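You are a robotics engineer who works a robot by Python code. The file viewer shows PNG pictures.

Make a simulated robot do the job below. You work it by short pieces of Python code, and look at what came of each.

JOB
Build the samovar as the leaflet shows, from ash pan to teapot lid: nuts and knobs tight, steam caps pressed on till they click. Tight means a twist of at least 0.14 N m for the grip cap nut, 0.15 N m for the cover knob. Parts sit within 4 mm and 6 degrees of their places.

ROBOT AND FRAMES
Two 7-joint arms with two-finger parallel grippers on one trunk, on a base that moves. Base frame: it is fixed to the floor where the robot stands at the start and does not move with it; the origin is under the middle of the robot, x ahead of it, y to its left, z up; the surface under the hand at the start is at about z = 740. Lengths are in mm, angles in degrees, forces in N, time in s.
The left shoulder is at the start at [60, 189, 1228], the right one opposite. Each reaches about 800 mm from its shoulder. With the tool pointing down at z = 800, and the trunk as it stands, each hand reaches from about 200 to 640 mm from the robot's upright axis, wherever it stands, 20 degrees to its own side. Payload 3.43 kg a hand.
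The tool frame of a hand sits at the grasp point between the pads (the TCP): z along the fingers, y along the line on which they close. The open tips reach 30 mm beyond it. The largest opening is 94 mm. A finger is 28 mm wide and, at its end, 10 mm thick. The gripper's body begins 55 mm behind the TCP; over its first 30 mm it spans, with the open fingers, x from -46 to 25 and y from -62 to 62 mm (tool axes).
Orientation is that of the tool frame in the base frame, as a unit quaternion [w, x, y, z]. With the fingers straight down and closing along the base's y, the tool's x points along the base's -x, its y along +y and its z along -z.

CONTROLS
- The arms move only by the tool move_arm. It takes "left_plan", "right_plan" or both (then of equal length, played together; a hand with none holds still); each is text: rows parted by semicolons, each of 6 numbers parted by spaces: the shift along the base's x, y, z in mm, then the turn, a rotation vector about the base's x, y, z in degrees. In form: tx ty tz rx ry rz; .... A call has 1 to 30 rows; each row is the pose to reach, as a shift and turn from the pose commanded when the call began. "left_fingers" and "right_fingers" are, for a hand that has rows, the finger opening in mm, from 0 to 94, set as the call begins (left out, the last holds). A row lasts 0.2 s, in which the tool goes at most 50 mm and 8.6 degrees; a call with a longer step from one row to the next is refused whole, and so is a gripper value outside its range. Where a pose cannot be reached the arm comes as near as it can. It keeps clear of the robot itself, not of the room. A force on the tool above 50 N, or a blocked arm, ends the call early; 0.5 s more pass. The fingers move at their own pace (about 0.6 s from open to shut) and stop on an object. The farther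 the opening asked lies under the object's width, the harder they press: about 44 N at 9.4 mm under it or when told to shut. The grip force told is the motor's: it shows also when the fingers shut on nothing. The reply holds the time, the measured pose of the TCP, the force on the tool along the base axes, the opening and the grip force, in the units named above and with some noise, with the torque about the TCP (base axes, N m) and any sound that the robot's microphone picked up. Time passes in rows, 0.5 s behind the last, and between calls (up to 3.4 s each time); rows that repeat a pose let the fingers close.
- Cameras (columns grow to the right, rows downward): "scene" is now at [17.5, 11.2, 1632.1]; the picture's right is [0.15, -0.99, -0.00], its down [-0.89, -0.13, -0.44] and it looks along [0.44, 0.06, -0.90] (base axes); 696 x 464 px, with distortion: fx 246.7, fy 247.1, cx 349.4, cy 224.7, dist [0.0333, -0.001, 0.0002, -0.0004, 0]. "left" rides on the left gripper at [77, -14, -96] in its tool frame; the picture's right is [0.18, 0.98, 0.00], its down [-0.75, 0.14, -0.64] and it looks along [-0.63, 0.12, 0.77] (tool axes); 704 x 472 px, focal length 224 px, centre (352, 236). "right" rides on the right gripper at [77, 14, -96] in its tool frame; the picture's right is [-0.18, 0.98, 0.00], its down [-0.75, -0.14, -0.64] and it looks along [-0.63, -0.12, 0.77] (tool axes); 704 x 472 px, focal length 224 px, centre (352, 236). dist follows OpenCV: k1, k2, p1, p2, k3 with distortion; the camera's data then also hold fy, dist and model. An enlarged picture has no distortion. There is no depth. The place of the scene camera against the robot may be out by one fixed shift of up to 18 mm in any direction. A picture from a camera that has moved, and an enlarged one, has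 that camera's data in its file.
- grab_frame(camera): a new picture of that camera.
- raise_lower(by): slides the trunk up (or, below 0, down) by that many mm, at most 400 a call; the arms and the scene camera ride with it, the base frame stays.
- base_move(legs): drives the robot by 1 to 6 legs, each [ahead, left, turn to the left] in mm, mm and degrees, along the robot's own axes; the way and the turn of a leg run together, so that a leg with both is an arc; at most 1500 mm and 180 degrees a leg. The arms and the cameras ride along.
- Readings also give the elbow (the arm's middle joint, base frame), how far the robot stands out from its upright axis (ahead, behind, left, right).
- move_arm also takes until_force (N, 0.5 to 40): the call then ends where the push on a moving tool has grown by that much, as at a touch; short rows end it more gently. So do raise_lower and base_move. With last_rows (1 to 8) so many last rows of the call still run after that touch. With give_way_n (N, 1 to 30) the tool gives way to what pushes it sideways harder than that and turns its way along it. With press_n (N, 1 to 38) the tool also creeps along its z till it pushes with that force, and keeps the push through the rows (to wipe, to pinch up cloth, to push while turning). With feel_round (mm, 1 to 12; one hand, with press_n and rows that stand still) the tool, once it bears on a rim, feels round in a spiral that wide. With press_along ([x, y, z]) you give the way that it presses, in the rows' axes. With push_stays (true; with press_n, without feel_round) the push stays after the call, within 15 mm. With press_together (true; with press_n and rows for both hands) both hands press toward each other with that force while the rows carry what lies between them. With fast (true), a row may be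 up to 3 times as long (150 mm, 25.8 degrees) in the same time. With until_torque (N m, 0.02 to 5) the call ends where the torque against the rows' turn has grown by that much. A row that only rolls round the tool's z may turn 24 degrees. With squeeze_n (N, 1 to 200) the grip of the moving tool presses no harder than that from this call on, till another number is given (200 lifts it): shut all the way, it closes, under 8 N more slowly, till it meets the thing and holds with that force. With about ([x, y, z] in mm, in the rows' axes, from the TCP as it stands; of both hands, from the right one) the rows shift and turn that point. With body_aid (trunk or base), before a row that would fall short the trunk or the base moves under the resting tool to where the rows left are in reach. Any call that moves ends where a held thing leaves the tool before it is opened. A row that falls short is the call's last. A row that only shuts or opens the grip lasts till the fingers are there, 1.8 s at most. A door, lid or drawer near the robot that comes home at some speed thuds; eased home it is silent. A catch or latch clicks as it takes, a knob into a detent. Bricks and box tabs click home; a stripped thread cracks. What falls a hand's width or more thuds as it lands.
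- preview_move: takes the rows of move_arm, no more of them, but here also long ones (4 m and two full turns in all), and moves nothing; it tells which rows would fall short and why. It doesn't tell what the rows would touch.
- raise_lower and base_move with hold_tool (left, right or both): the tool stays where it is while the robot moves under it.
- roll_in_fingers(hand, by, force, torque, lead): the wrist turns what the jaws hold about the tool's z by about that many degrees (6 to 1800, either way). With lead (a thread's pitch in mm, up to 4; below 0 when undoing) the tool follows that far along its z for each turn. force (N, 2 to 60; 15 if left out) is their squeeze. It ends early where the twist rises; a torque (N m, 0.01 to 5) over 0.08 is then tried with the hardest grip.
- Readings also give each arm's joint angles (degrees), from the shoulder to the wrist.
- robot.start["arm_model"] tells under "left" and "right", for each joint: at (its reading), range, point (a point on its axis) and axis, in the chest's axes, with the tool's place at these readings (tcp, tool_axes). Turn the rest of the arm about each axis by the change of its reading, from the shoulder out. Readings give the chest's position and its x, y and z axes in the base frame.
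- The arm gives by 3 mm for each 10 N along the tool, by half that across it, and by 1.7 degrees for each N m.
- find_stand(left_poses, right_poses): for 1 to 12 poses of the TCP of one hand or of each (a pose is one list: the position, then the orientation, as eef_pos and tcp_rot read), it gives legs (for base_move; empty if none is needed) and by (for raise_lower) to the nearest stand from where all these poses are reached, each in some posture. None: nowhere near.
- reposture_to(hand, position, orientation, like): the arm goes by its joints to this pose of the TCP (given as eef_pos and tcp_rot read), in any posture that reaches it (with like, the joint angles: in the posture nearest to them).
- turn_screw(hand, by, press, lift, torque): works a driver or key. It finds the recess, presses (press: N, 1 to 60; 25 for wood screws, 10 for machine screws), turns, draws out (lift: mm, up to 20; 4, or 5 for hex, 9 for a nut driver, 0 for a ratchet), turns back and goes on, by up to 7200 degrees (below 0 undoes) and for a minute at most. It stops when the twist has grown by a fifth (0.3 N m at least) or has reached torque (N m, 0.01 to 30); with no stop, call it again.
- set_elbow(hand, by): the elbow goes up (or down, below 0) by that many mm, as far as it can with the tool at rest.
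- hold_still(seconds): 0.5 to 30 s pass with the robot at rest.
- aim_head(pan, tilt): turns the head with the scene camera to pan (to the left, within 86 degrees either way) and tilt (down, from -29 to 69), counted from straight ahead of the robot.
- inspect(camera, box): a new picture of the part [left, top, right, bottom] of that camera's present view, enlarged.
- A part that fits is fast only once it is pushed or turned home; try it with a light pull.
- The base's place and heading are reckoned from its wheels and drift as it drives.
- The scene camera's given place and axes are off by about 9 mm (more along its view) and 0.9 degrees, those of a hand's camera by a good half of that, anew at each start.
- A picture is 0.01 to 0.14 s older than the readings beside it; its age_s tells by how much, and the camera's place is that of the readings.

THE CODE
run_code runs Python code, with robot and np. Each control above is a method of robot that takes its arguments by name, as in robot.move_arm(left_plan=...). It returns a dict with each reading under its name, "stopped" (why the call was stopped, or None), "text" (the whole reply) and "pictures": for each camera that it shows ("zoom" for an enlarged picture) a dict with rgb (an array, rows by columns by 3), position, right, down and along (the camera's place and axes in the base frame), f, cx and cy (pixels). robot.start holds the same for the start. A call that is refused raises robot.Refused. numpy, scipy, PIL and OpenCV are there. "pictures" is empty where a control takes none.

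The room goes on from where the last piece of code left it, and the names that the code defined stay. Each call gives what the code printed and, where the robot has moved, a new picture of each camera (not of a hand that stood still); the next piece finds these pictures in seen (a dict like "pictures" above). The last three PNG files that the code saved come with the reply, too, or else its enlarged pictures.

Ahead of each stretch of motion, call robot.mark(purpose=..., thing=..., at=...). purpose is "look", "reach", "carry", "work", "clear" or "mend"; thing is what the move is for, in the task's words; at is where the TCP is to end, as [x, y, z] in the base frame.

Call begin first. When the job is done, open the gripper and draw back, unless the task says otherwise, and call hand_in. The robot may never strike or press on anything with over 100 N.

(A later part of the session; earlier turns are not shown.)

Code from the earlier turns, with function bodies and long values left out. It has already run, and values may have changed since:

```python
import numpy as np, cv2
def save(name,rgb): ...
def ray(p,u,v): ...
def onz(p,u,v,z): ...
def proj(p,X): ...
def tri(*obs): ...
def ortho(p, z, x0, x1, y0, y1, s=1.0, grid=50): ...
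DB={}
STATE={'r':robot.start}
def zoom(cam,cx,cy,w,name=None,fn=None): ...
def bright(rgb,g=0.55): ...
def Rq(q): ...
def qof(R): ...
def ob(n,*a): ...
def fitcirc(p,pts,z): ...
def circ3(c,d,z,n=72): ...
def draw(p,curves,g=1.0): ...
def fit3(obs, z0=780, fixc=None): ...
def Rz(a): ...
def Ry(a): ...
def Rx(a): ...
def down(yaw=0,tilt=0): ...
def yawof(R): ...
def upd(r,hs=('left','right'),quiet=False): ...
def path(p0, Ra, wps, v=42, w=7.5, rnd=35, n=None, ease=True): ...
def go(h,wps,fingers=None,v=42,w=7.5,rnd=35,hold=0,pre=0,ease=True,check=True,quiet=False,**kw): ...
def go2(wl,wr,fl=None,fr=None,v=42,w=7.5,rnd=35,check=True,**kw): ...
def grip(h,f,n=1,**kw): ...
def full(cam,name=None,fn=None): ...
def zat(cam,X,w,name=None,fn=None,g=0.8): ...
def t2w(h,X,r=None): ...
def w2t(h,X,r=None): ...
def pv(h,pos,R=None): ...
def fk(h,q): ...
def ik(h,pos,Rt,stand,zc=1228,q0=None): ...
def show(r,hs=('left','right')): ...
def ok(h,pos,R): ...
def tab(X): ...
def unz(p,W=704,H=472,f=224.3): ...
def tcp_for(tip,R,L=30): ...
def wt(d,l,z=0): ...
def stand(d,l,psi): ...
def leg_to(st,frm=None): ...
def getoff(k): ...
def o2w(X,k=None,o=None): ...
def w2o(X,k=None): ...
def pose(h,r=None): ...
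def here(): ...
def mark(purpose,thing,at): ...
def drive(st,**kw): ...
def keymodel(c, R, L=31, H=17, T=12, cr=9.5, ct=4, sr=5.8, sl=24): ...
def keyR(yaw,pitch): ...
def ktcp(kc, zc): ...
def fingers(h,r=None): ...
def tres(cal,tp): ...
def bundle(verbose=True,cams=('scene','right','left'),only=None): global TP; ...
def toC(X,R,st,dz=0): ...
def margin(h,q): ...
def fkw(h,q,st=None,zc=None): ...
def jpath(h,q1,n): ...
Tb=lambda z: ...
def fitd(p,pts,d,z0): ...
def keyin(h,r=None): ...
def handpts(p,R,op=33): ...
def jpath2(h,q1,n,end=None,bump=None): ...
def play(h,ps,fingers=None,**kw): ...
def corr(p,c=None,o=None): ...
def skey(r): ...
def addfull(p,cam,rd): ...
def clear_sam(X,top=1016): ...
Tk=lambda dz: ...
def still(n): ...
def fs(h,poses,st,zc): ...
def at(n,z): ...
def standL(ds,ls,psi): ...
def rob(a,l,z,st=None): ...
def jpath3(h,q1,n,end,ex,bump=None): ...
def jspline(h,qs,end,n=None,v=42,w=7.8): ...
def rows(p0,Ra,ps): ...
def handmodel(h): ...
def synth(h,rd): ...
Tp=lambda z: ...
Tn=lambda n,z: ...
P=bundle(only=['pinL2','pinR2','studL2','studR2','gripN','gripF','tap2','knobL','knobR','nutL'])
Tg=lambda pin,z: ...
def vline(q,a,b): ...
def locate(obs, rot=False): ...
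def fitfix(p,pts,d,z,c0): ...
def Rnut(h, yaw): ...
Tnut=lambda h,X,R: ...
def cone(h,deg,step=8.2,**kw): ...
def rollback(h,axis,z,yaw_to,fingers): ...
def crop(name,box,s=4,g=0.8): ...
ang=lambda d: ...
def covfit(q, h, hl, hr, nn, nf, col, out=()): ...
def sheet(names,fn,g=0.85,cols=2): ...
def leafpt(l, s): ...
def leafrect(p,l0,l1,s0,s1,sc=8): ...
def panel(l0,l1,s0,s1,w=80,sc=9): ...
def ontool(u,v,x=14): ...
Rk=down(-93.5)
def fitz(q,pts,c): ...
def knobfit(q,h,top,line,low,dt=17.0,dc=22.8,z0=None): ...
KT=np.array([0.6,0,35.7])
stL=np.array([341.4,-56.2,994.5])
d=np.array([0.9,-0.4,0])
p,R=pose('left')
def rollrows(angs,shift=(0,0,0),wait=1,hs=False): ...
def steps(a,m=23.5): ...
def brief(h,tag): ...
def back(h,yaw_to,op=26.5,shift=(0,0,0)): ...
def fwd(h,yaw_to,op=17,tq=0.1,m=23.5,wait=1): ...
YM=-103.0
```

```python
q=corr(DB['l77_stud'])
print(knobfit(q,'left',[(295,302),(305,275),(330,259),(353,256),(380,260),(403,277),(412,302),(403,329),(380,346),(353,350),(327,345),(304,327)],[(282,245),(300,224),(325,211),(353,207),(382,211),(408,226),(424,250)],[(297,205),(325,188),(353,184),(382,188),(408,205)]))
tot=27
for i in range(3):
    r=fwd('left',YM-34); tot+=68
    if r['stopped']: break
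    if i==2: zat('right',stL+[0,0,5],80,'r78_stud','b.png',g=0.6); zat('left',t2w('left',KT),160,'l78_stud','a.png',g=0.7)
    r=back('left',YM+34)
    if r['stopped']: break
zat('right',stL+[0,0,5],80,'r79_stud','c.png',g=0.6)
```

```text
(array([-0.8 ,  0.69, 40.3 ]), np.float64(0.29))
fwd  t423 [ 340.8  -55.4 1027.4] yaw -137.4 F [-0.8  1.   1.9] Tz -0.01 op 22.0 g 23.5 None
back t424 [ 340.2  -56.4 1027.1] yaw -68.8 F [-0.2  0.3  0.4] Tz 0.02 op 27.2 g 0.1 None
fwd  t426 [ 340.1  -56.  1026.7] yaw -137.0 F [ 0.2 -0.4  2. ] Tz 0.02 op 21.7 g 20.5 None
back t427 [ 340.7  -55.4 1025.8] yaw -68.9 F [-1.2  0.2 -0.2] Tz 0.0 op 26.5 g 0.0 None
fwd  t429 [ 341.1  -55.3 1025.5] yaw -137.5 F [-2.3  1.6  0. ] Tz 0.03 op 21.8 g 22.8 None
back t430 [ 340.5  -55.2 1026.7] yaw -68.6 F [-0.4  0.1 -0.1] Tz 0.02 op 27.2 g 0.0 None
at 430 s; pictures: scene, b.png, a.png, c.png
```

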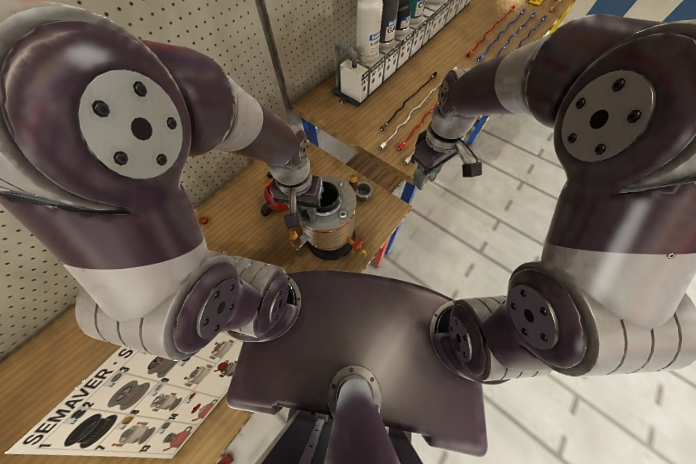

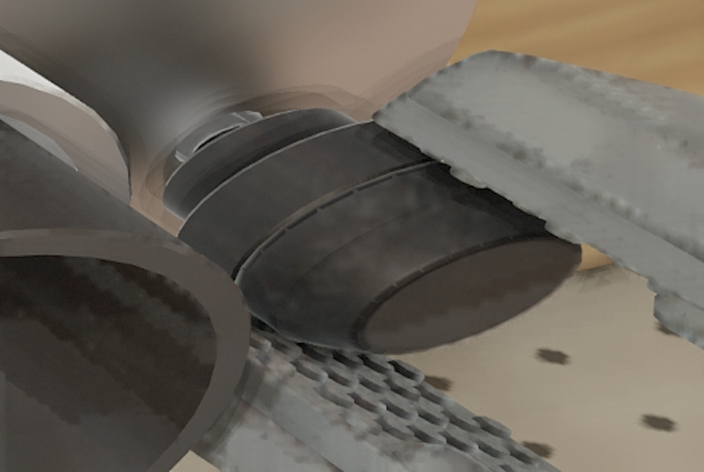

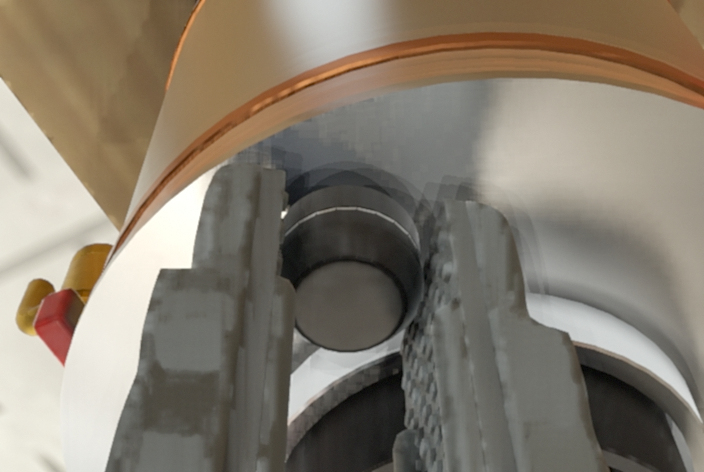

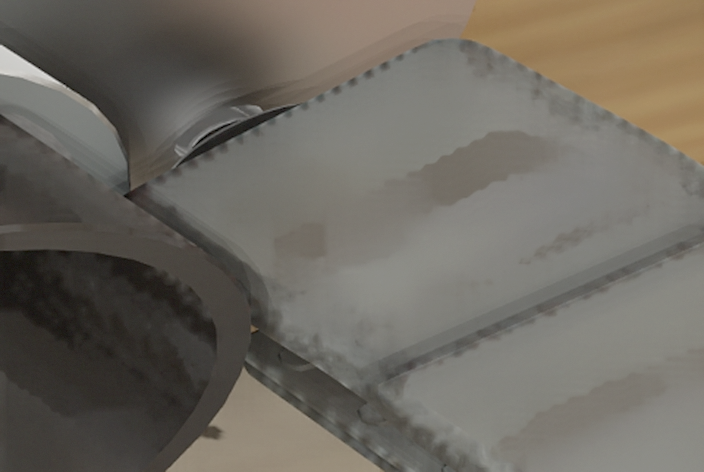

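```python
def rundown(h,YM,half,ztcp,xy,n,cam=None,tq=0.1,op=26.5,cl=17):
    global tot
    hist=[pose(h)[0]]
    for i in range(n):
        y0=yawof(pose(h)[1])
        r=fwd(h,YM-half,op=cl,tq=tq); tot+=(y0-yawof(pose(h)[1]))%360; hist.append(pose(h)[0])
        if r['stopped']: return 'tight'
        F=np.array(r[h+'_contact_force'])
        if np.linalg.norm(F)>7: return 'force'
        if i==n-1: return 'n'
        e=np.r_[xy,ztcp]-np.mean(hist[-3:],0)
        sh=np.where(np.abs(e)>0.9,e*0.8,0)
        if np.any(sh): hist=[]
        r=back(h,YM+half,op=op,shift=sh); hist.append(pose(h)[0])
        if r['stopped']: return 'bump'
print(rundown('left',YM,34,1027.6,[340.5,-55.6],10),tot)
zat('right',stL+[0,0,5],80,'r80_stud','b.png',g=0.6); zat('left',t2w('left',KT),160,'l80_stud','a.png',g=0.7)
```

```text
fwd  t432 [ 340.7  -55.  1026.6] yaw -137.2 F [-1.   1.7  2.2] Tz 0.02 op 21.3 g 20.2 None
back t434 [ 340.4  -56.7 1027.9] yaw -68.5 F [0.1 0.4 0.1] Tz 0.01 op 26.7 g 0.0 None
fwd  t435 [ 340.   -56.4 1027.7] yaw -137.2 F [3.1 1.  0.5] Tz 0.0 op 22.3 g 21.6 None
back t437 [ 339.7  -54.1 1028.4] yaw -68.9 F [-0.1  0.2 -0.6] Tz 0.03 op 26.4 g 0.1 None
fwd  t438 [ 341.4  -55.1 1027.5] yaw -137.3 F [3.2 2.  2.3] Tz 0.07 op 21.7 g 19.8 None
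back t440 [ 340.5  -56.9 1027.9] yaw -68.5 F [ 0.  -0.2  0.4] Tz 0.02 op 26.5 g 0.0 None
fwd  t441 [ 340.   -56.7 1027.5] yaw -137.7 F [-1.   2.1 -0.4] Tz 0.02 op 21.8 g 23.1 None
back t443 [ 341.   -56.8 1027.5] yaw -68.2 F [-0.3  0.7 -0.3] Tz 0.03 op 27.3 g 0.1 None
fwd  t445 [ 341.4  -56.5 1027.4] yaw -137.5 F [-0.3 -1.6  1.5] Tz 0.01 op 21.5 g 20.8 None
back t446 [ 341.5  -54.4 1026.4] yaw -68.5 F [-0.3  0.5  1.1] Tz -0.02 op 26.4 g 0.2 None
fwd  t448 [ 342.7  -54.2 1026.9] yaw -137.8 F [ 4.3 -0.9 -0.2] Tz 0.04 op 22.0 g 23.6 None
back t450 [ 339.9  -57.1 1028. ] yaw -68.2 F [0.4 0.5 0.6] Tz -0.01 op 27.0 g 0.1 None
fwd  t452 [ 340.1  -56.9 1027.9] yaw -137.3 F [ 1.1 -1.8 -0.8] Tz -0.04 op 21.5 g 19.3 None
back t454 [ 339.6  -52.9 1028.5] yaw -68.8 F [-0.2  0.6  0. ] Tz -0.03 op 26.4 g 0.1 None
fwd  t455 [ 342.3  -53.7 1028.4] yaw -137.5 F [ 5.3  0.2 -0.4] Tz 0.0 op 21.6 g 17.9 None
back t457 [ 339.1  -55.2 1027.7] yaw -68.3 F [0.9 0.8 0.2] Tz -0.01 op 26.0 g 0.0 None
fwd  t459 [ 339.5  -56.1 1029. ] yaw -137.6 F [ 0.5 -1.2 -1.1] Tz 0.01 op 21.4 g 18.1 None
back t461 [ 339.7  -55.8 1029.5] yaw -68.3 F [ 0.2 -0.3  0.4] Tz 0.0 op 26.7 g 0.0 None
fwd  t462 [ 340.   -55.7 1029.1] yaw -137.7 F [ 4.  -0.3  2.7] Tz 0.05 op 21.0 g 21.8 None
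n 921.0822156239968
at 462 s; pictures: scene, left, b.png, a.png
```

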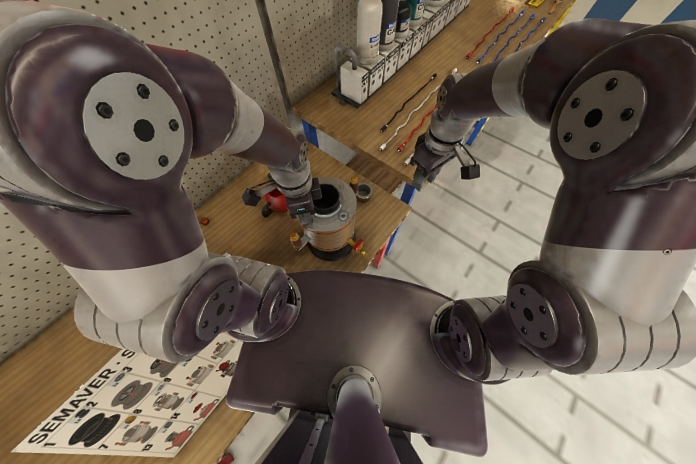

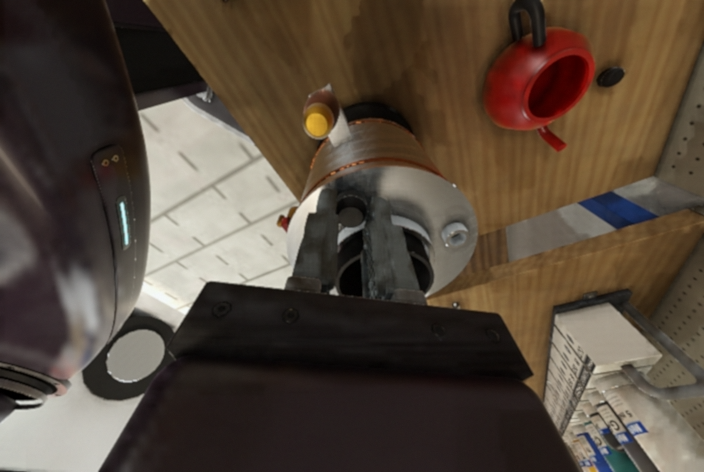

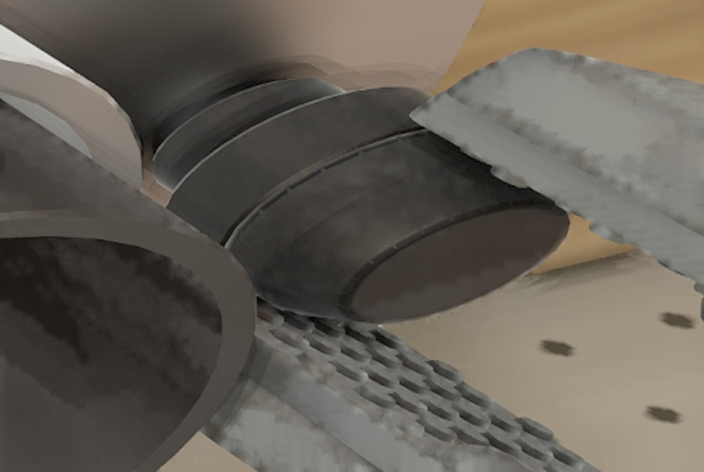

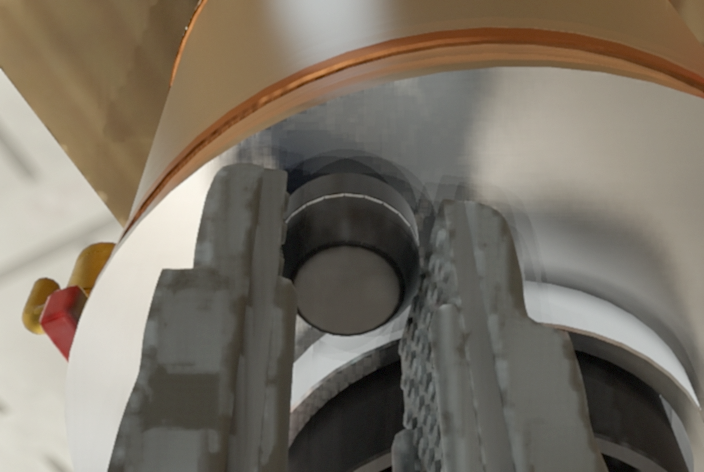

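```python
def rundown(h,YM,half,zmin,n,tq=0.1,op=26.5,cl=17,first=(0,0,0)):
    global tot
    sh=np.array(first,float)
    for i in range(n):
        r=back(h,YM+half,op=op,shift=sh); sh=np.zeros(3); z0=pose(h)[0][2]
        if r['stopped']: return 'bump'
        y0=yawof(pose(h)[1])
        r=fwd(h,YM-half,op=cl,tq=tq); tot+=(y0-yawof(pose(h)[1])+20)%360-20
        if r['stopped']: return 'tight'
        if np.linalg.norm(r[h+'_contact_force'])>6: return 'force'
        if (z0+pose(h)[0][2])/2<zmin: sh[2]=0.8
    return 'n'
print(rundown('left',YM,34,1026.3,9,first=(0.5,0,-0.8)),tot)
zat('right',stL+[0,0,5],80,'r81_stud','b.png',g=0.6); zat('left',t2w('left',KT),160,'l81_stud','a.png',g=0.7)
```

```text
back t465 [ 341.1  -54.5 1028.1] yaw -68.8 F [ 0.4  0.5 -0.6] Tz 0.02 op 26.7 g 0.1 None
fwd  t466 [ 341.4  -54.6 1027.9] yaw -137.1 F [2.4 0.9 1.4] Tz 0.02 op 21.3 g 17.6 None
back t468 [ 339.3  -54.4 1027.6] yaw -68.8 F [-0.   0.8  0.2] Tz 0.04 op 26.4 g 0.1 None
fwd  t469 [ 340.8  -55.4 1027. ] yaw -137.4 F [ 2.9  1.1 -0.3] Tz -0.01 op 21.4 g 18.1 None
back t470 [ 339.4  -53.5 1028.2] yaw -68.8 F [-0.6  0.1  0.7] Tz 0.0 op 26.5 g 0.0 None
fwd  t472 [ 340.6  -54.4 1028.3] yaw -136.9 F [-0.2 -0.5  0. ] Tz 0.0 op 21.6 g 21.9 None
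back t473 [ 340.7  -54.9 1028.4] yaw -68.8 F [ 0.2  0.5 -0.1] Tz 0.01 op 26.5 g 0.0 None
fwd  t475 [ 340.9  -54.7 1027.9] yaw -137.4 F [-0.8 -0.9  0.5] Tz -0.01 op 21.7 g 21.2 None
back t476 [ 340.2  -54.7 1026.9] yaw -68.7 F [ 0.9 -0.7 -0.4] Tz 0.0 op 26.5 g 0.1 None
fwd  t478 [ 339.8  -54.6 1027.9] yaw -137.5 F [-0.3 -0.5  2.4] Tz 0.02 op 21.5 g 18.1 None
back t479 [ 339.3  -53.8 1026.9] yaw -68.8 F [-0.5  0.3 -0.5] Tz 0.0 op 26.2 g 0.2 None
fwd  t481 [ 339.3  -55.7 1027.4] yaw -137.2 F [-1.2  1.4 -0.3] Tz -0.01 op 21.6 g 18.8 None
back t482 [ 339.2  -55.7 1027.4] yaw -69.0 F [ 0.3  0.3 -0.5] Tz -0.01 op 26.6 g 0.1 None
fwd  t484 [ 339.5  -55.5 1027.4] yaw -137.4 F [ 0.8 -3.2 -0.6] Tz -0.02 op 21.5 g 21.5 None
back t486 [ 339.2  -55.6 1028.3] yaw -68.3 F [-0.3  0.4 -1.1] Tz 0.04 op 26.9 g 0.0 None
fwd  t487 [ 340.5  -54.  1027.8] yaw -124.6 F [ 0.9 -0.4 -0.7] Tz -0.02 op 21.2 g 20.8 stopped in row 4 (left hand): the torque grew by the amount asked; the
tight 1456.7341832803938
at 487 s; pictures: scene, left, b.png, a.png
```

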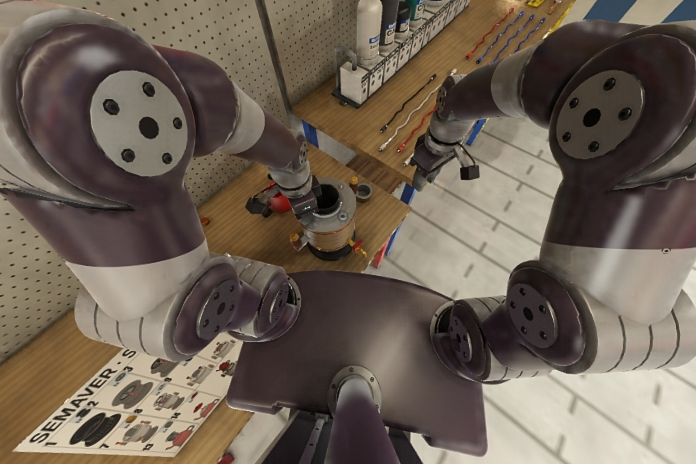

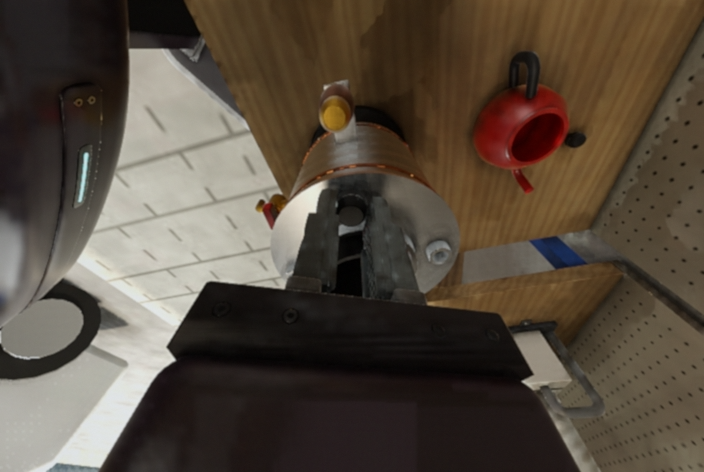

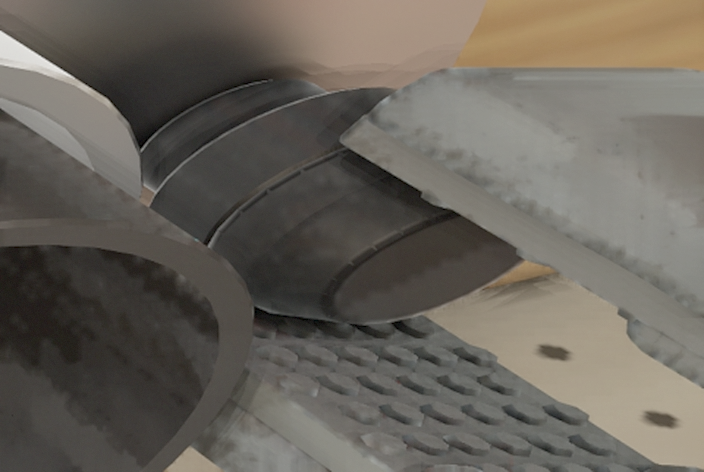

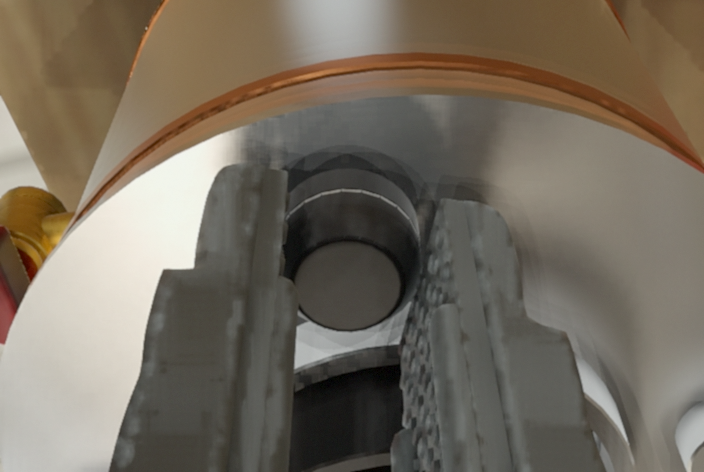

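```python
print([l for l in STATE['r']['text'].split('\n') if 'sound' in l or 'stopped' in l])
def tighten(h,YM,dz,tq=0.23,half=16):
    a=(YM+half-yawof(pose(h)[1])+180)%360-180
    rs=['0 0 0 0 0 0']+['0 0 0 0 0 %.2f'%x for x in steps(a)]+['0 0 %.2f 0 0 %.2f'%(dz,a)]
    r=upd(robot.move_arm(**{h+'_plan':'; '.join(rs),h+'_fingers':26.5},until_force=5),quiet=True); brief(h,'back')
    if r['stopped']: return r
    r=upd(robot.move_arm(**{h+'_plan':rollrows(steps(-2*half,2.5),wait=3),h+'_fingers':0},until_torque=tq),quiet=True); brief(h,'tight')
    print([l for l in r['text'].split('\n') if 'sound' in l or 'stopped' in l])
    return r
r=tighten('left',YM,-5.5)
zat('right',stL+[0,0,5],80,'r82_stud','b.png',g=0.6); zat('left',t2w('left',KT),160,'l82_stud','a.png',g=0.7)
```

```text
['stopped in row 4 (left hand): the torque grew by the amount asked; the commanded pose is now the measured one']
back t488 [ 340.8  -56.9 1021.1] yaw -87.1 F [0.4 0.4 0.4] Tz 0.0 op 26.4 g 0.0 None
tight t492 [ 340.8  -56.5 1021.4] yaw -96.2 F [1.1 0.4 0.2] Tz -0.09 op 21.8 g 44.0 stopped in row 8 (left hand): the torque grew by the amount asked; the
['stopped in row 8 (left hand): the torque grew by the amount asked; the commanded pose is now the measured one']
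at 492 s; pictures: scene, left, b.png, a.png
```

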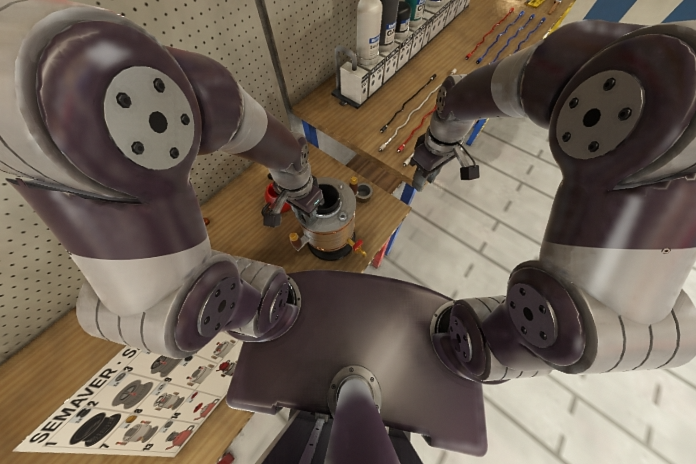

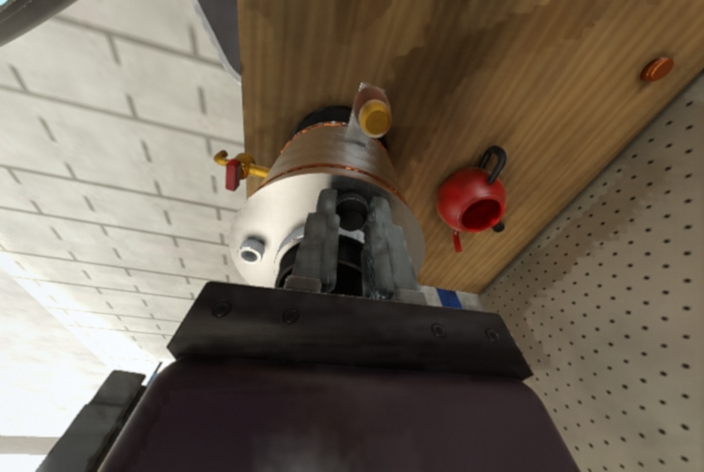

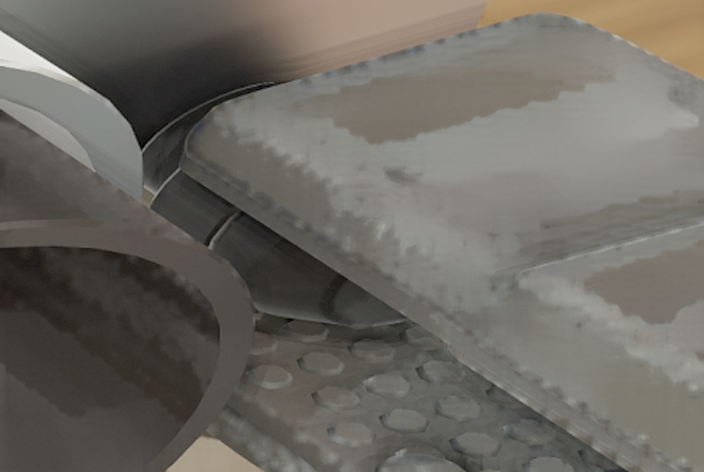

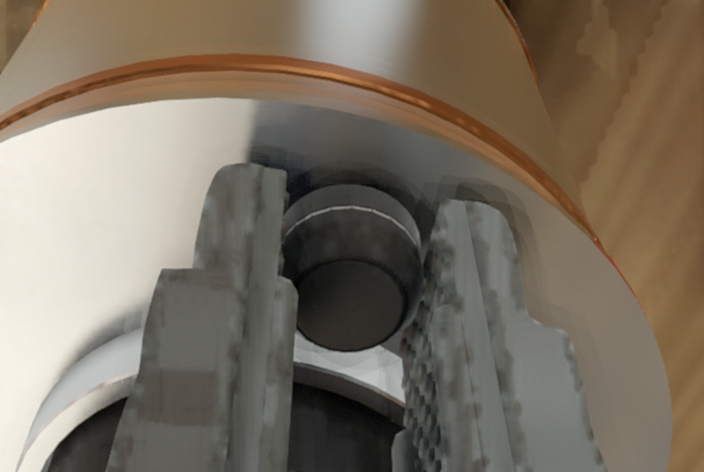

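```python
p,R=pose('left'); print(P['knobR'])
kn=np.array([661.5,-227.5,761]); hov=np.r_[kn[:2],812.]
wps=[(p+[0,0,45],R),(np.array([500,-130,1040.]),Rk),(np.r_[kn[:2]+[-6,4],900],Rk),(hov,Rk)]
ps=[(p,R)]+path(p,R,wps,rnd=20); print(len(ps),[clear_sam(handpts(a,b,42),1006) for a,b in ps]); print([(a-p).round().tolist() for a,b in ps[:6]])
print(robot.preview_move(left_plan=rows(p,R,ps))['text'],pv('left',np.r_[kn[:2],774],Rk))
```

```text
[ 661.10803997 -228.10156054  761.88196613]
16 [(0, 115), (5, 123), (28, 125), (22, 154), (16, 136), (22, 161), (56, 165), (85, 164), (92, 170), (113, 185), (141, 207), (171, 234), (195, 255), (199, 259), (201, 261), (202, 262)]
[[0.0, 0.0, 0.0], [0.0, 0.0, 20.0], [14.0, -6.0, 42.0], [49.0, -23.0, 37.0], [85.0, -39.0, 31.0], [121.0, -56.0, 25.0]]
every row is in reach every row is in reach
at 492 s; pictures: scene
```

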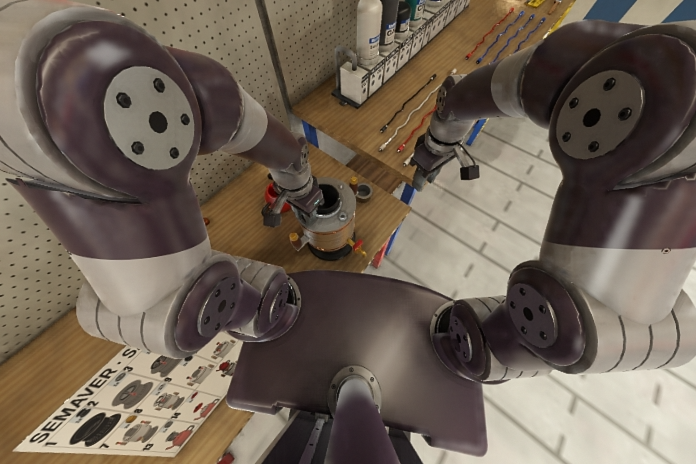

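```python
wps=[(p+[0,0,50],R),(np.array([500,-115,1050.]),Rk),(np.r_[kn[:2]+[-6,4],900],Rk),(hov,Rk)]
mark('reach','cover knob',hov-[0,0,37])
go('left',wps,fingers=42,pre=2,rnd=20)
zat('left',kn-[0,0,8],130,'l83_knob','a.png',g=0.6)
zat('scene',[327,-118,990],117,'s83_top','b.png'); zat('right',[327,-118,990],230,'r83_top','c.png')
```

```text
t 495.7 stopped: None | robot [83.0, 145.4, -71.9] chest z 1144.3
left [ 661.8 -229.3  811. ] yaw -93.1 z [ 0.001 -0.001 -1.   ] F [-0.4, 0.1, 0.1] T [-0.03, -0.03, 0.01] open 41.4 grip 0.0 q [24.2, 74.5, 7.2, 50.8, -0.1, 47.3, -47.5]
   left joints allow a turn about the tool's z of: [120.0, -220.0]
at 496 s; pictures: scene, left, a.png, b.png, c.png
```

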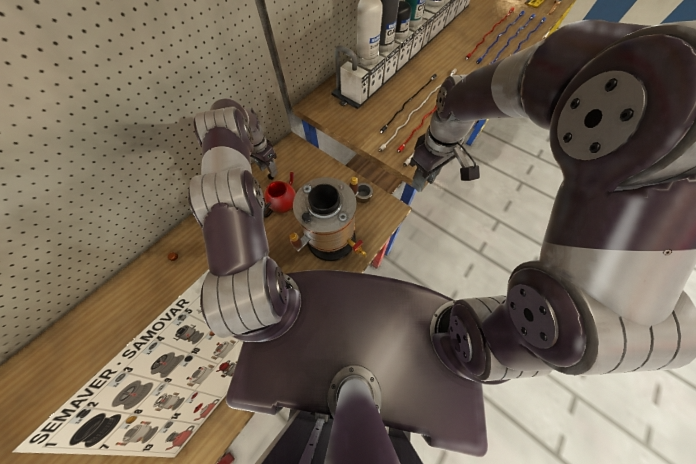

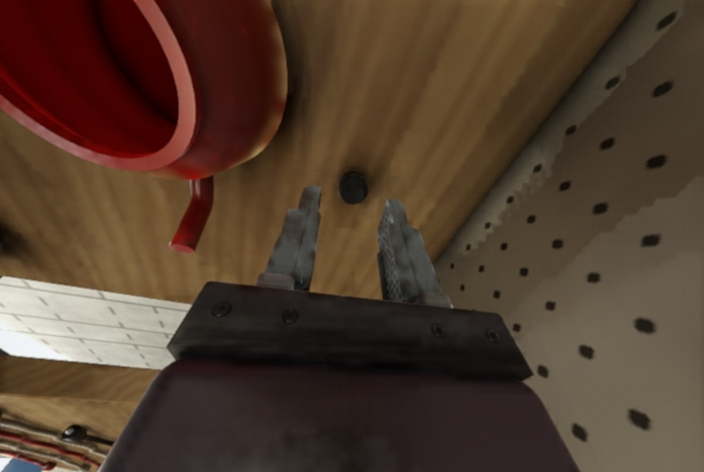

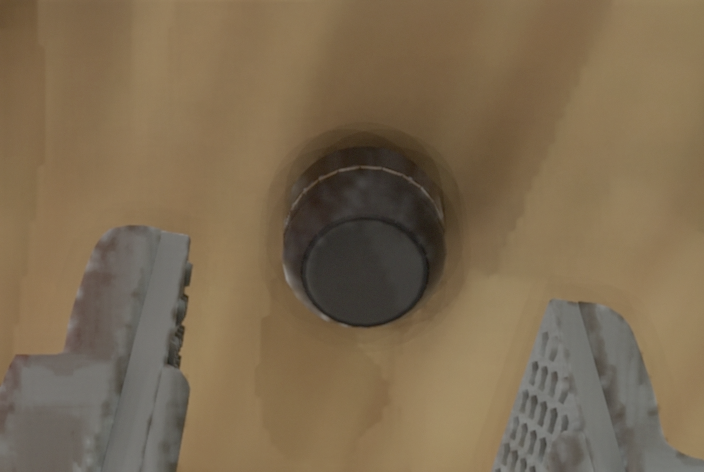

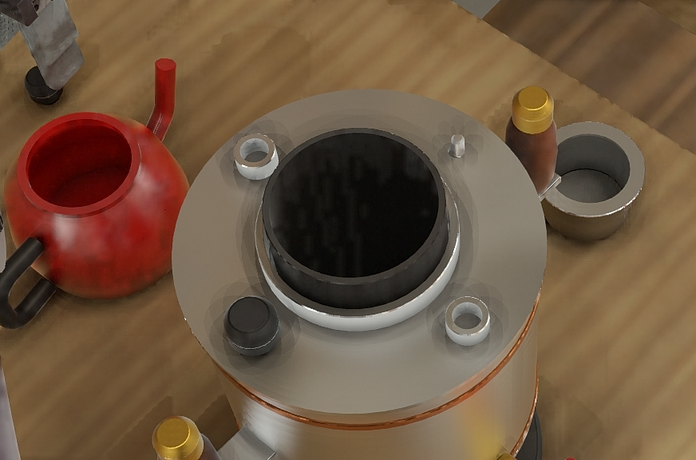

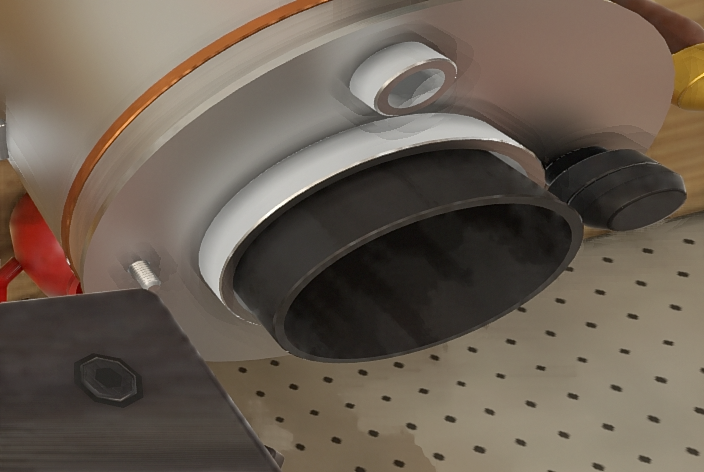

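```python
q=corr(DB['l83_knob'])
top=[(302,272),(312,240),(338,221),(365,217),(394,222),(419,242),(429,272),(419,301),(394,321),(365,327),(336,321),(311,301)]
line=[(290,212),(308,186),(337,171),(365,167),(395,172),(422,189),(440,212)]
low=[(308,166),(335,150),(365,146),(395,151),(420,168)]
kt,_=knobfit(q,'left',top,line,low,z0=71); print(kt,_,fitcirc(q,top,761.3))
p,R=pose('left'); kw=t2w('left',kt); print(kw)
t=kw-Rk.apply([0.3,0,35.0]); print(t)
go('left',[(t+[0,0,18],Rk),(t,Rk)],v=10,rnd=8)
pk=zat('left',kw+[0,0,15],130,'l84_knob','a.png',g=0.6)
```

```text
[ 1.49  1.17 70.4 ] 0.24 (array([ 663.2, -228.3]), np.float64(17.2), np.float64(0.2))
[ 663.18078834 -228.00290859  740.59986693]
[ 663.16247378 -228.30234903  775.59986693]
t 497.5 stopped: None | robot [83.0, 145.4, -71.9] chest z 1144.3
left [ 663.6 -224.8  776.3] yaw -93.1 z [ 0.001  0.001 -1.   ] F [-0.2, 0.0, -0.3] T [0.02, 0.03, 0.03] open 41.4 grip 0.1 q [24.6, 80.4, 6.6, 46.4, 0.0, 46.5, -47.9]
   left joints allow a turn about the tool's z of: [120.0, -220.0]
at 497 s; pictures: scene, left, a.png
```

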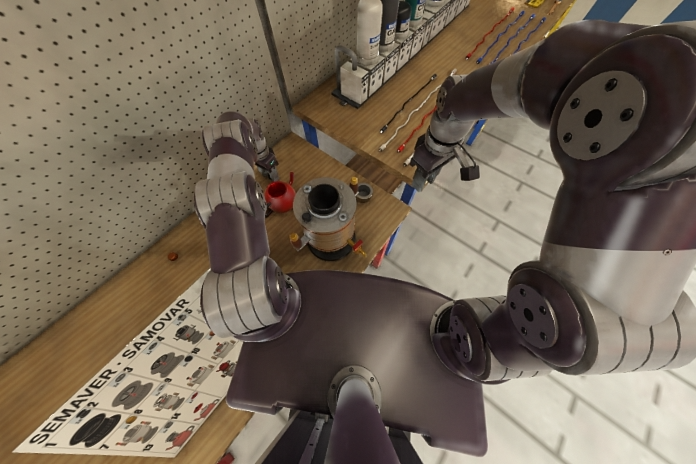

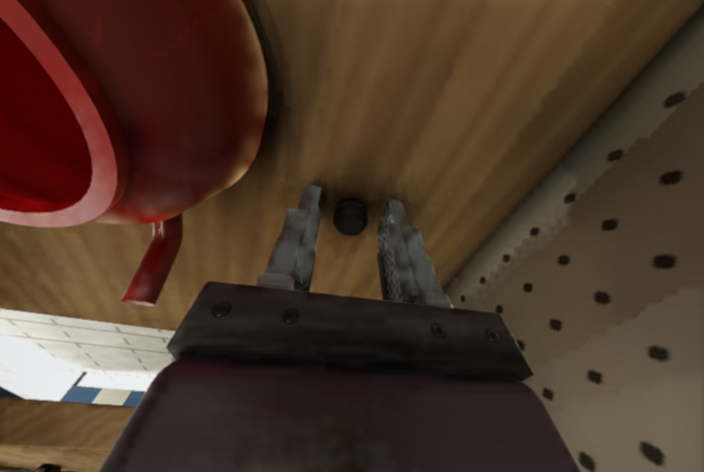

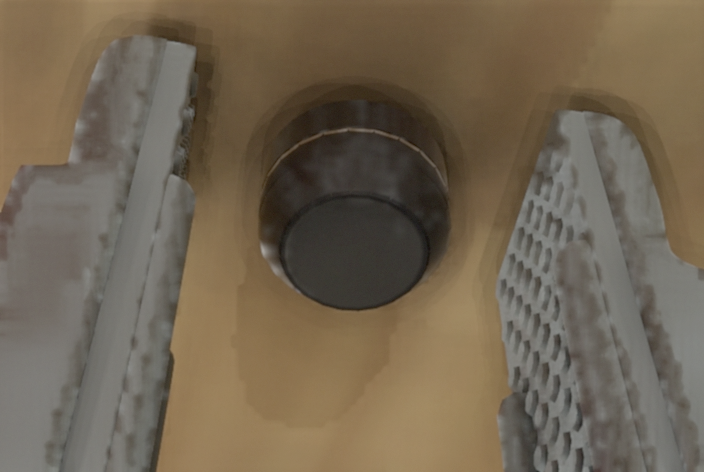

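```python
q=corr(DB['l84_knob'])
top=[(280,253),(293,220),(323,199),(355,194),(389,200),(418,222),(430,253),(418,284),(389,304),(355,310),(321,303),(292,283)]
line=[(269,177),(290,151),(322,133),(355,129),(390,134),(422,153),(445,185)]
low=[(288,122),(322,103),(355,99),(390,104),(420,121)]
kt,_=knobfit(q,'left',top,line,low,z0=36); print(kt,_)
p,R=pose('left'); t=p+R.apply([kt[0]*0.85,0,0])+[0,0,-0.3]
play('left',[(t,R)]+[(t,R)]*2,fingers=30)
grip('left',0)
pk=zat('left',t2w('left',KT),130,'l85_knob','a.png',g=0.6)
```

```text
[-1.66 -0.27 35.79] 0.18
t 498.1 stopped: None | robot [83.0, 145.4, -71.9] chest z 1144.3
left [ 664.  -226.7  776.5] yaw -93.1 z [ 0.  0. -1.] F [-0.4, 0.0, 0.1] T [-0.01, -0.03, 0.02] open 29.5 grip 0.0 q [24.5, 80.9, 6.3, 45.8, 0.0, 46.9, -47.8]
   left_mean force: [-0.67, 0.24, 0.28] | left joints allow a turn about the tool's z of: [120.0, -220.0]
t 498.7 stopped: None | robot [83.0, 145.4, -71.9] chest z 1144.3
left [ 663.7 -226.9  776.1] yaw -93.2 z [-0.003  0.    -1.   ] F [-0.4, 0.5, -0.1] T [0.01, 0.0, -0.01] open 21.4 grip 44.1 q [24.5, 81.1, 6.2, 45.6, 0.0, 47.1, -47.8]
   left_mean force: [0.21, -0.04, 0.15] | left joints allow a turn about the tool's z of: [120.0, -220.0]
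at 499 s; pictures: scene, left, a.png
```

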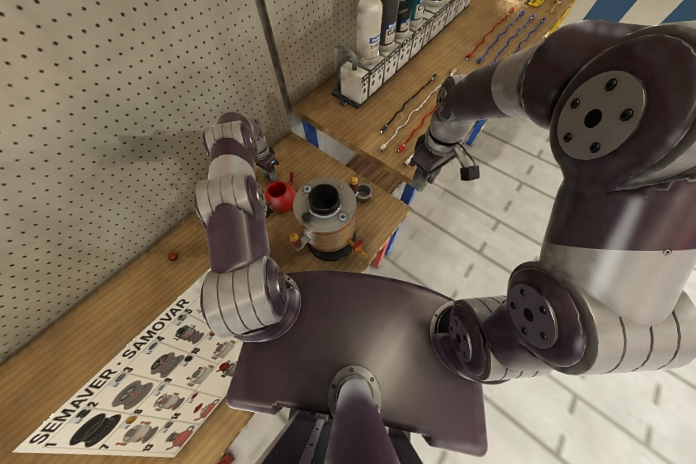

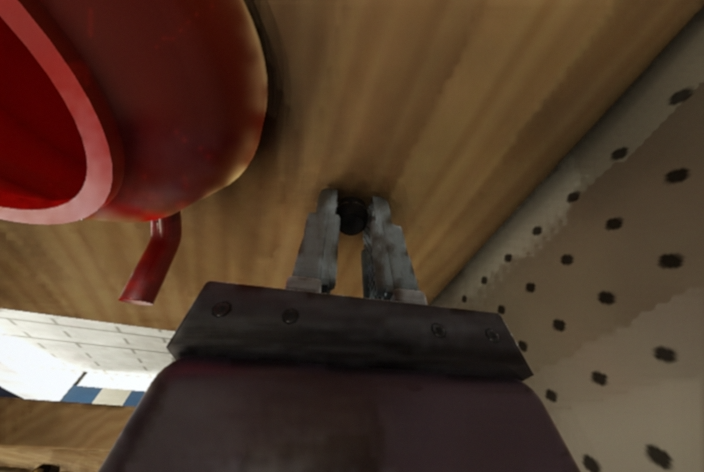

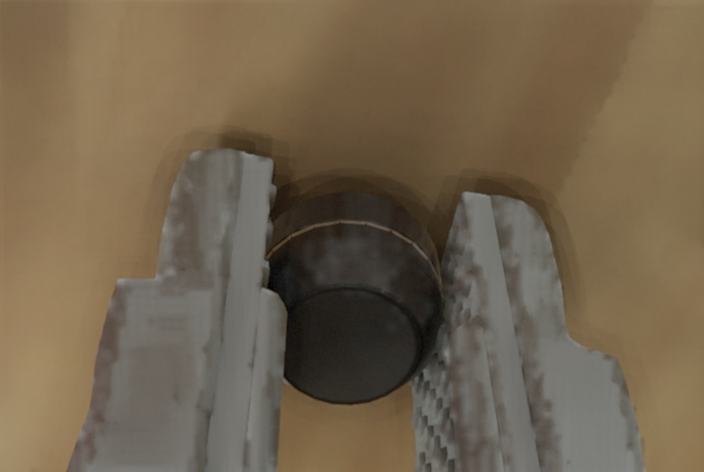

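```python
q=corr(DB['l85_knob'])
top=[(290,313),(318,294),(350,289),(383,295),(412,316),(423,346),(412,377),(383,398),(350,404),(316,398),(288,379)]
line=[(272,256),(290,238),(318,225),(350,221),(385,227),(417,246),(439,277)]
low=[(287,212),(318,196),(350,192),(385,197),(417,215)]
KT,_=knobfit(q,'left',top,line,low,z0=35.8); print(KT,_)
p,R=pose('left')
stR=np.array([312.3,-179.8,994.5]); hov=stR+[0,0,22]-Rk.apply(KT)
wps=[(p+[0,0,90],Rk),(np.array([560,-215,1000.]),Rk),(np.array([430,-200,1072.]),Rk),(hov+[4,-3,20],Rk),(hov,Rk)]
ps=path(p,R,wps); print(len(ps),[clear_sam(handpts(a,b,22),1006) for a,b in ps])
mark('carry','cover knob',hov-[0,0,29])
go('left',wps)
print(t2w('left',KT))
zat('left',t2w('left',KT),117,'l86_stud','a.png',g=0.7)
zat('right',stR+[0,0,5],117,'r86_stud','b.png')
zat('scene',stR,117,'s86_stud','c.png')
```

```text
[-0.86  0.19 35.57] 0.29
15 [(204, 263), (204, 263), (195, 257), (173, 244), (149, 231), (126, 224), (109, 222), (96, 223), (75, 231), (49, 238), (36, 227), (36, 244), (35, 227), (27, 231), (16, 228)]
t 502.2 stopped: None | robot [83.0, 145.4, -71.9] chest z 1142.9
left [ 310.7 -177.7 1052.8] yaw -93.6 z [ 0.003 -0.    -1.   ] F [0.2, -0.2, 0.4] T [-0.01, -0.04, 0.02] open 21.4 grip 43.5 q [-15.5, 7.3, 18.7, 109.8, -0.1, 44.1, -8.2]
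   left joints allow a turn about the tool's z of: [160.0, -180.0]
[ 310.93373879 -178.52718631 1017.23055313]
at 502 s; pictures: scene, left, a.png, b.png, c.png
```

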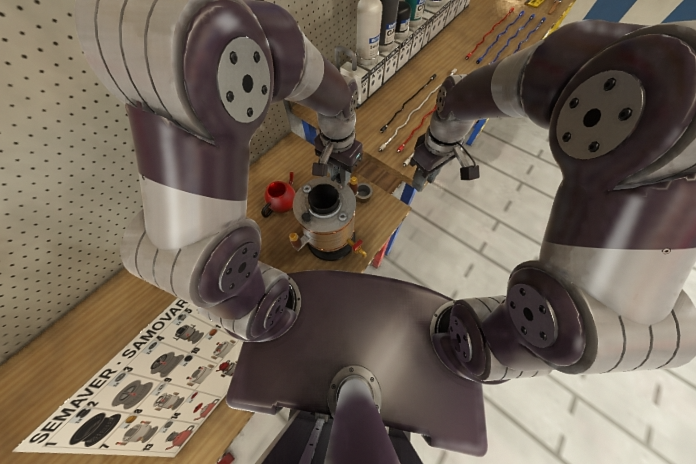

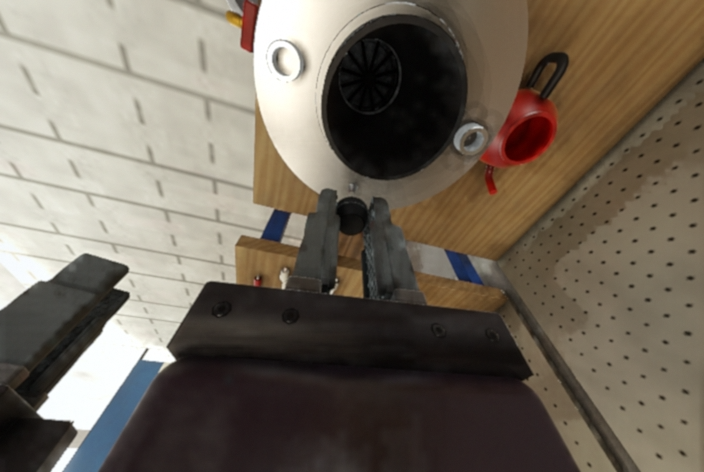

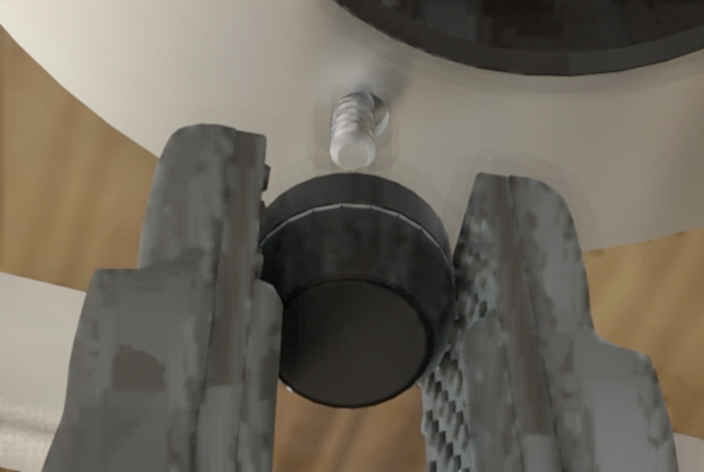

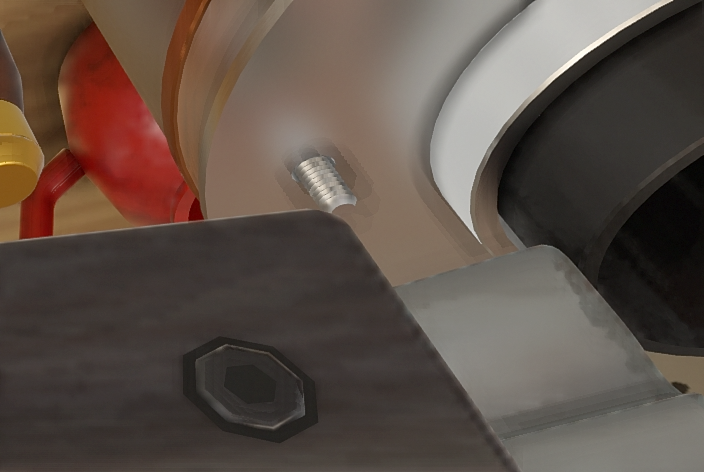

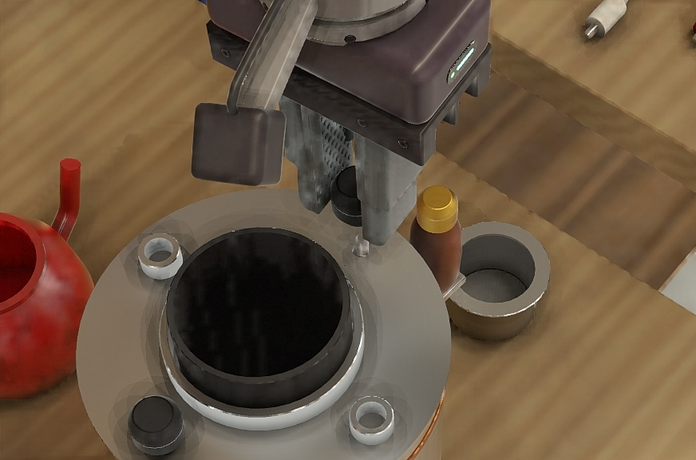

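```python
q=corr(DB['l86_stud']); qr=corr(DB['r86_stud'])
print(tri((q,353,154),(qr,345,210)))
for z in (992,994.5,997): print(z,onz(q,353,154,z))
print(t2w('left',KT))
pw=zoom('left',385,120,320,'l86_top'); save('a.png',bright(pw['rgb'],1.0))
```

```text
(array([ 311.06832733, -179.41796025,  995.33974259]), [0.7, 0.7])
992 [ 311.62011049 -181.95337767  992.        ]
994.5 [ 311.43259799 -180.57800515  994.5       ]
997 [ 311.24508549 -179.20263263  997.        ]
[ 310.93373879 -178.52718631 1017.23055313]
at 502 s; pictures: a.png
```

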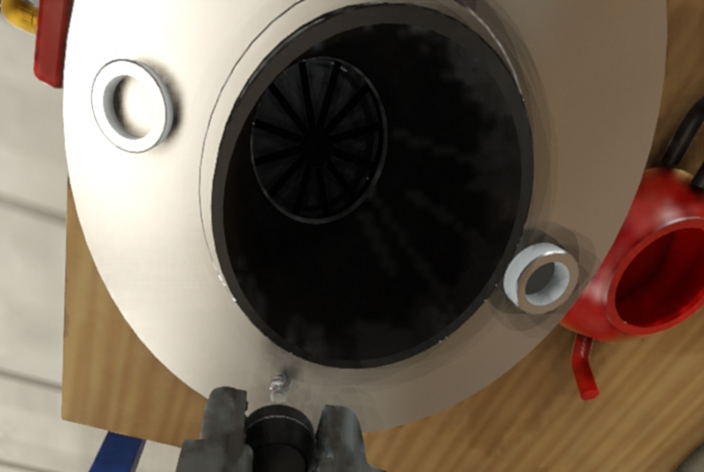

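```python
qw=corr(DB['l86_top'])
for z in (991,993,995):
    A=onz(qw,129,106,z);B=onz(qw,548,283.5,z); print(z,A.round(1),B.round(1),np.linalg.norm(A-B).round(1),((A+B)/2).round(1))
pts=[(212,215),(230,125),(280,48),(340,10),(400,3),(470,27),(520,95),(533,165),(518,250),(470,320),(410,360),(355,367),(290,352),(240,305)]
print(fitcirc(qw,pts,1016),fitd(qw,pts,77,1016),fitd(qw,pts,78,1016))
for nm,qq,a,b in (('l61',corr(DB['l61_cov']),(210,70),(455,349.5)),):
    A=onz(qq,*a,753.1);B=onz(qq,*b,753.1); print(nm,np.linalg.norm(A-B))
```

```text
991 [ 263.3 -104.6  991. ] [ 390.1 -132.4  991. ] 129.8 [ 326.7 -118.5  991. ]
993 [ 263.8 -104.5  993. ] [ 389.  -131.9  993. ] 128.1 [ 326.4 -118.2  993. ]
995 [ 264.3 -104.3  995. ] [ 387.8 -131.4  995. ] 126.5 [ 326.  -117.9  995. ]
(array([ 325.9, -118.5]), np.float64(76.8), np.float64(0.64)) (array([ 326. , -118.5, 1015.7]), 0.65) (array([ 326.3, -118.9, 1013.9]), 0.66)
l61 126.59333211187221
at 502 s; pictures: none, as the robot has not moved
```

```python
stR=np.array([311.4,-180.2,995.2])
p,R=pose('left'); b=t2w('left',KT); d=stR+[0,0,4]-b; d[:2]*=0.7
go('left',[(p+d,R)],v=7)
print(t2w('left',KT))
zat('left',t2w('left',KT),117,'l87_stud','a.png',g=0.7)
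zat('right',stR+[0,0,5],80,'r87_stud','b.png',g=0.6)
pw=zoom('left',385,120,320,'l87_top'); save('c.png',bright(pw['rgb'],1.0))
```

```text
t 503.4 stopped: None | robot [83.0, 145.4, -71.9] chest z 1142.9
left [ 312.  -179.8 1037. ] yaw -93.6 z [ 0.003 -0.    -1.   ] F [0.3, -0.1, 0.2] T [-0.05, 0.0, -0.01] open 21.4 grip 43.6 q [-15.5, 9.2, 20.2, 109.5, -0.1, 41.0, -8.2]
   left joints allow a turn about the tool's z of: [160.0, -180.0]
[ 312.22031964 -180.67770014 1001.43055313]
at 503 s; pictures: scene, left, a.png, b.png, c.png
```

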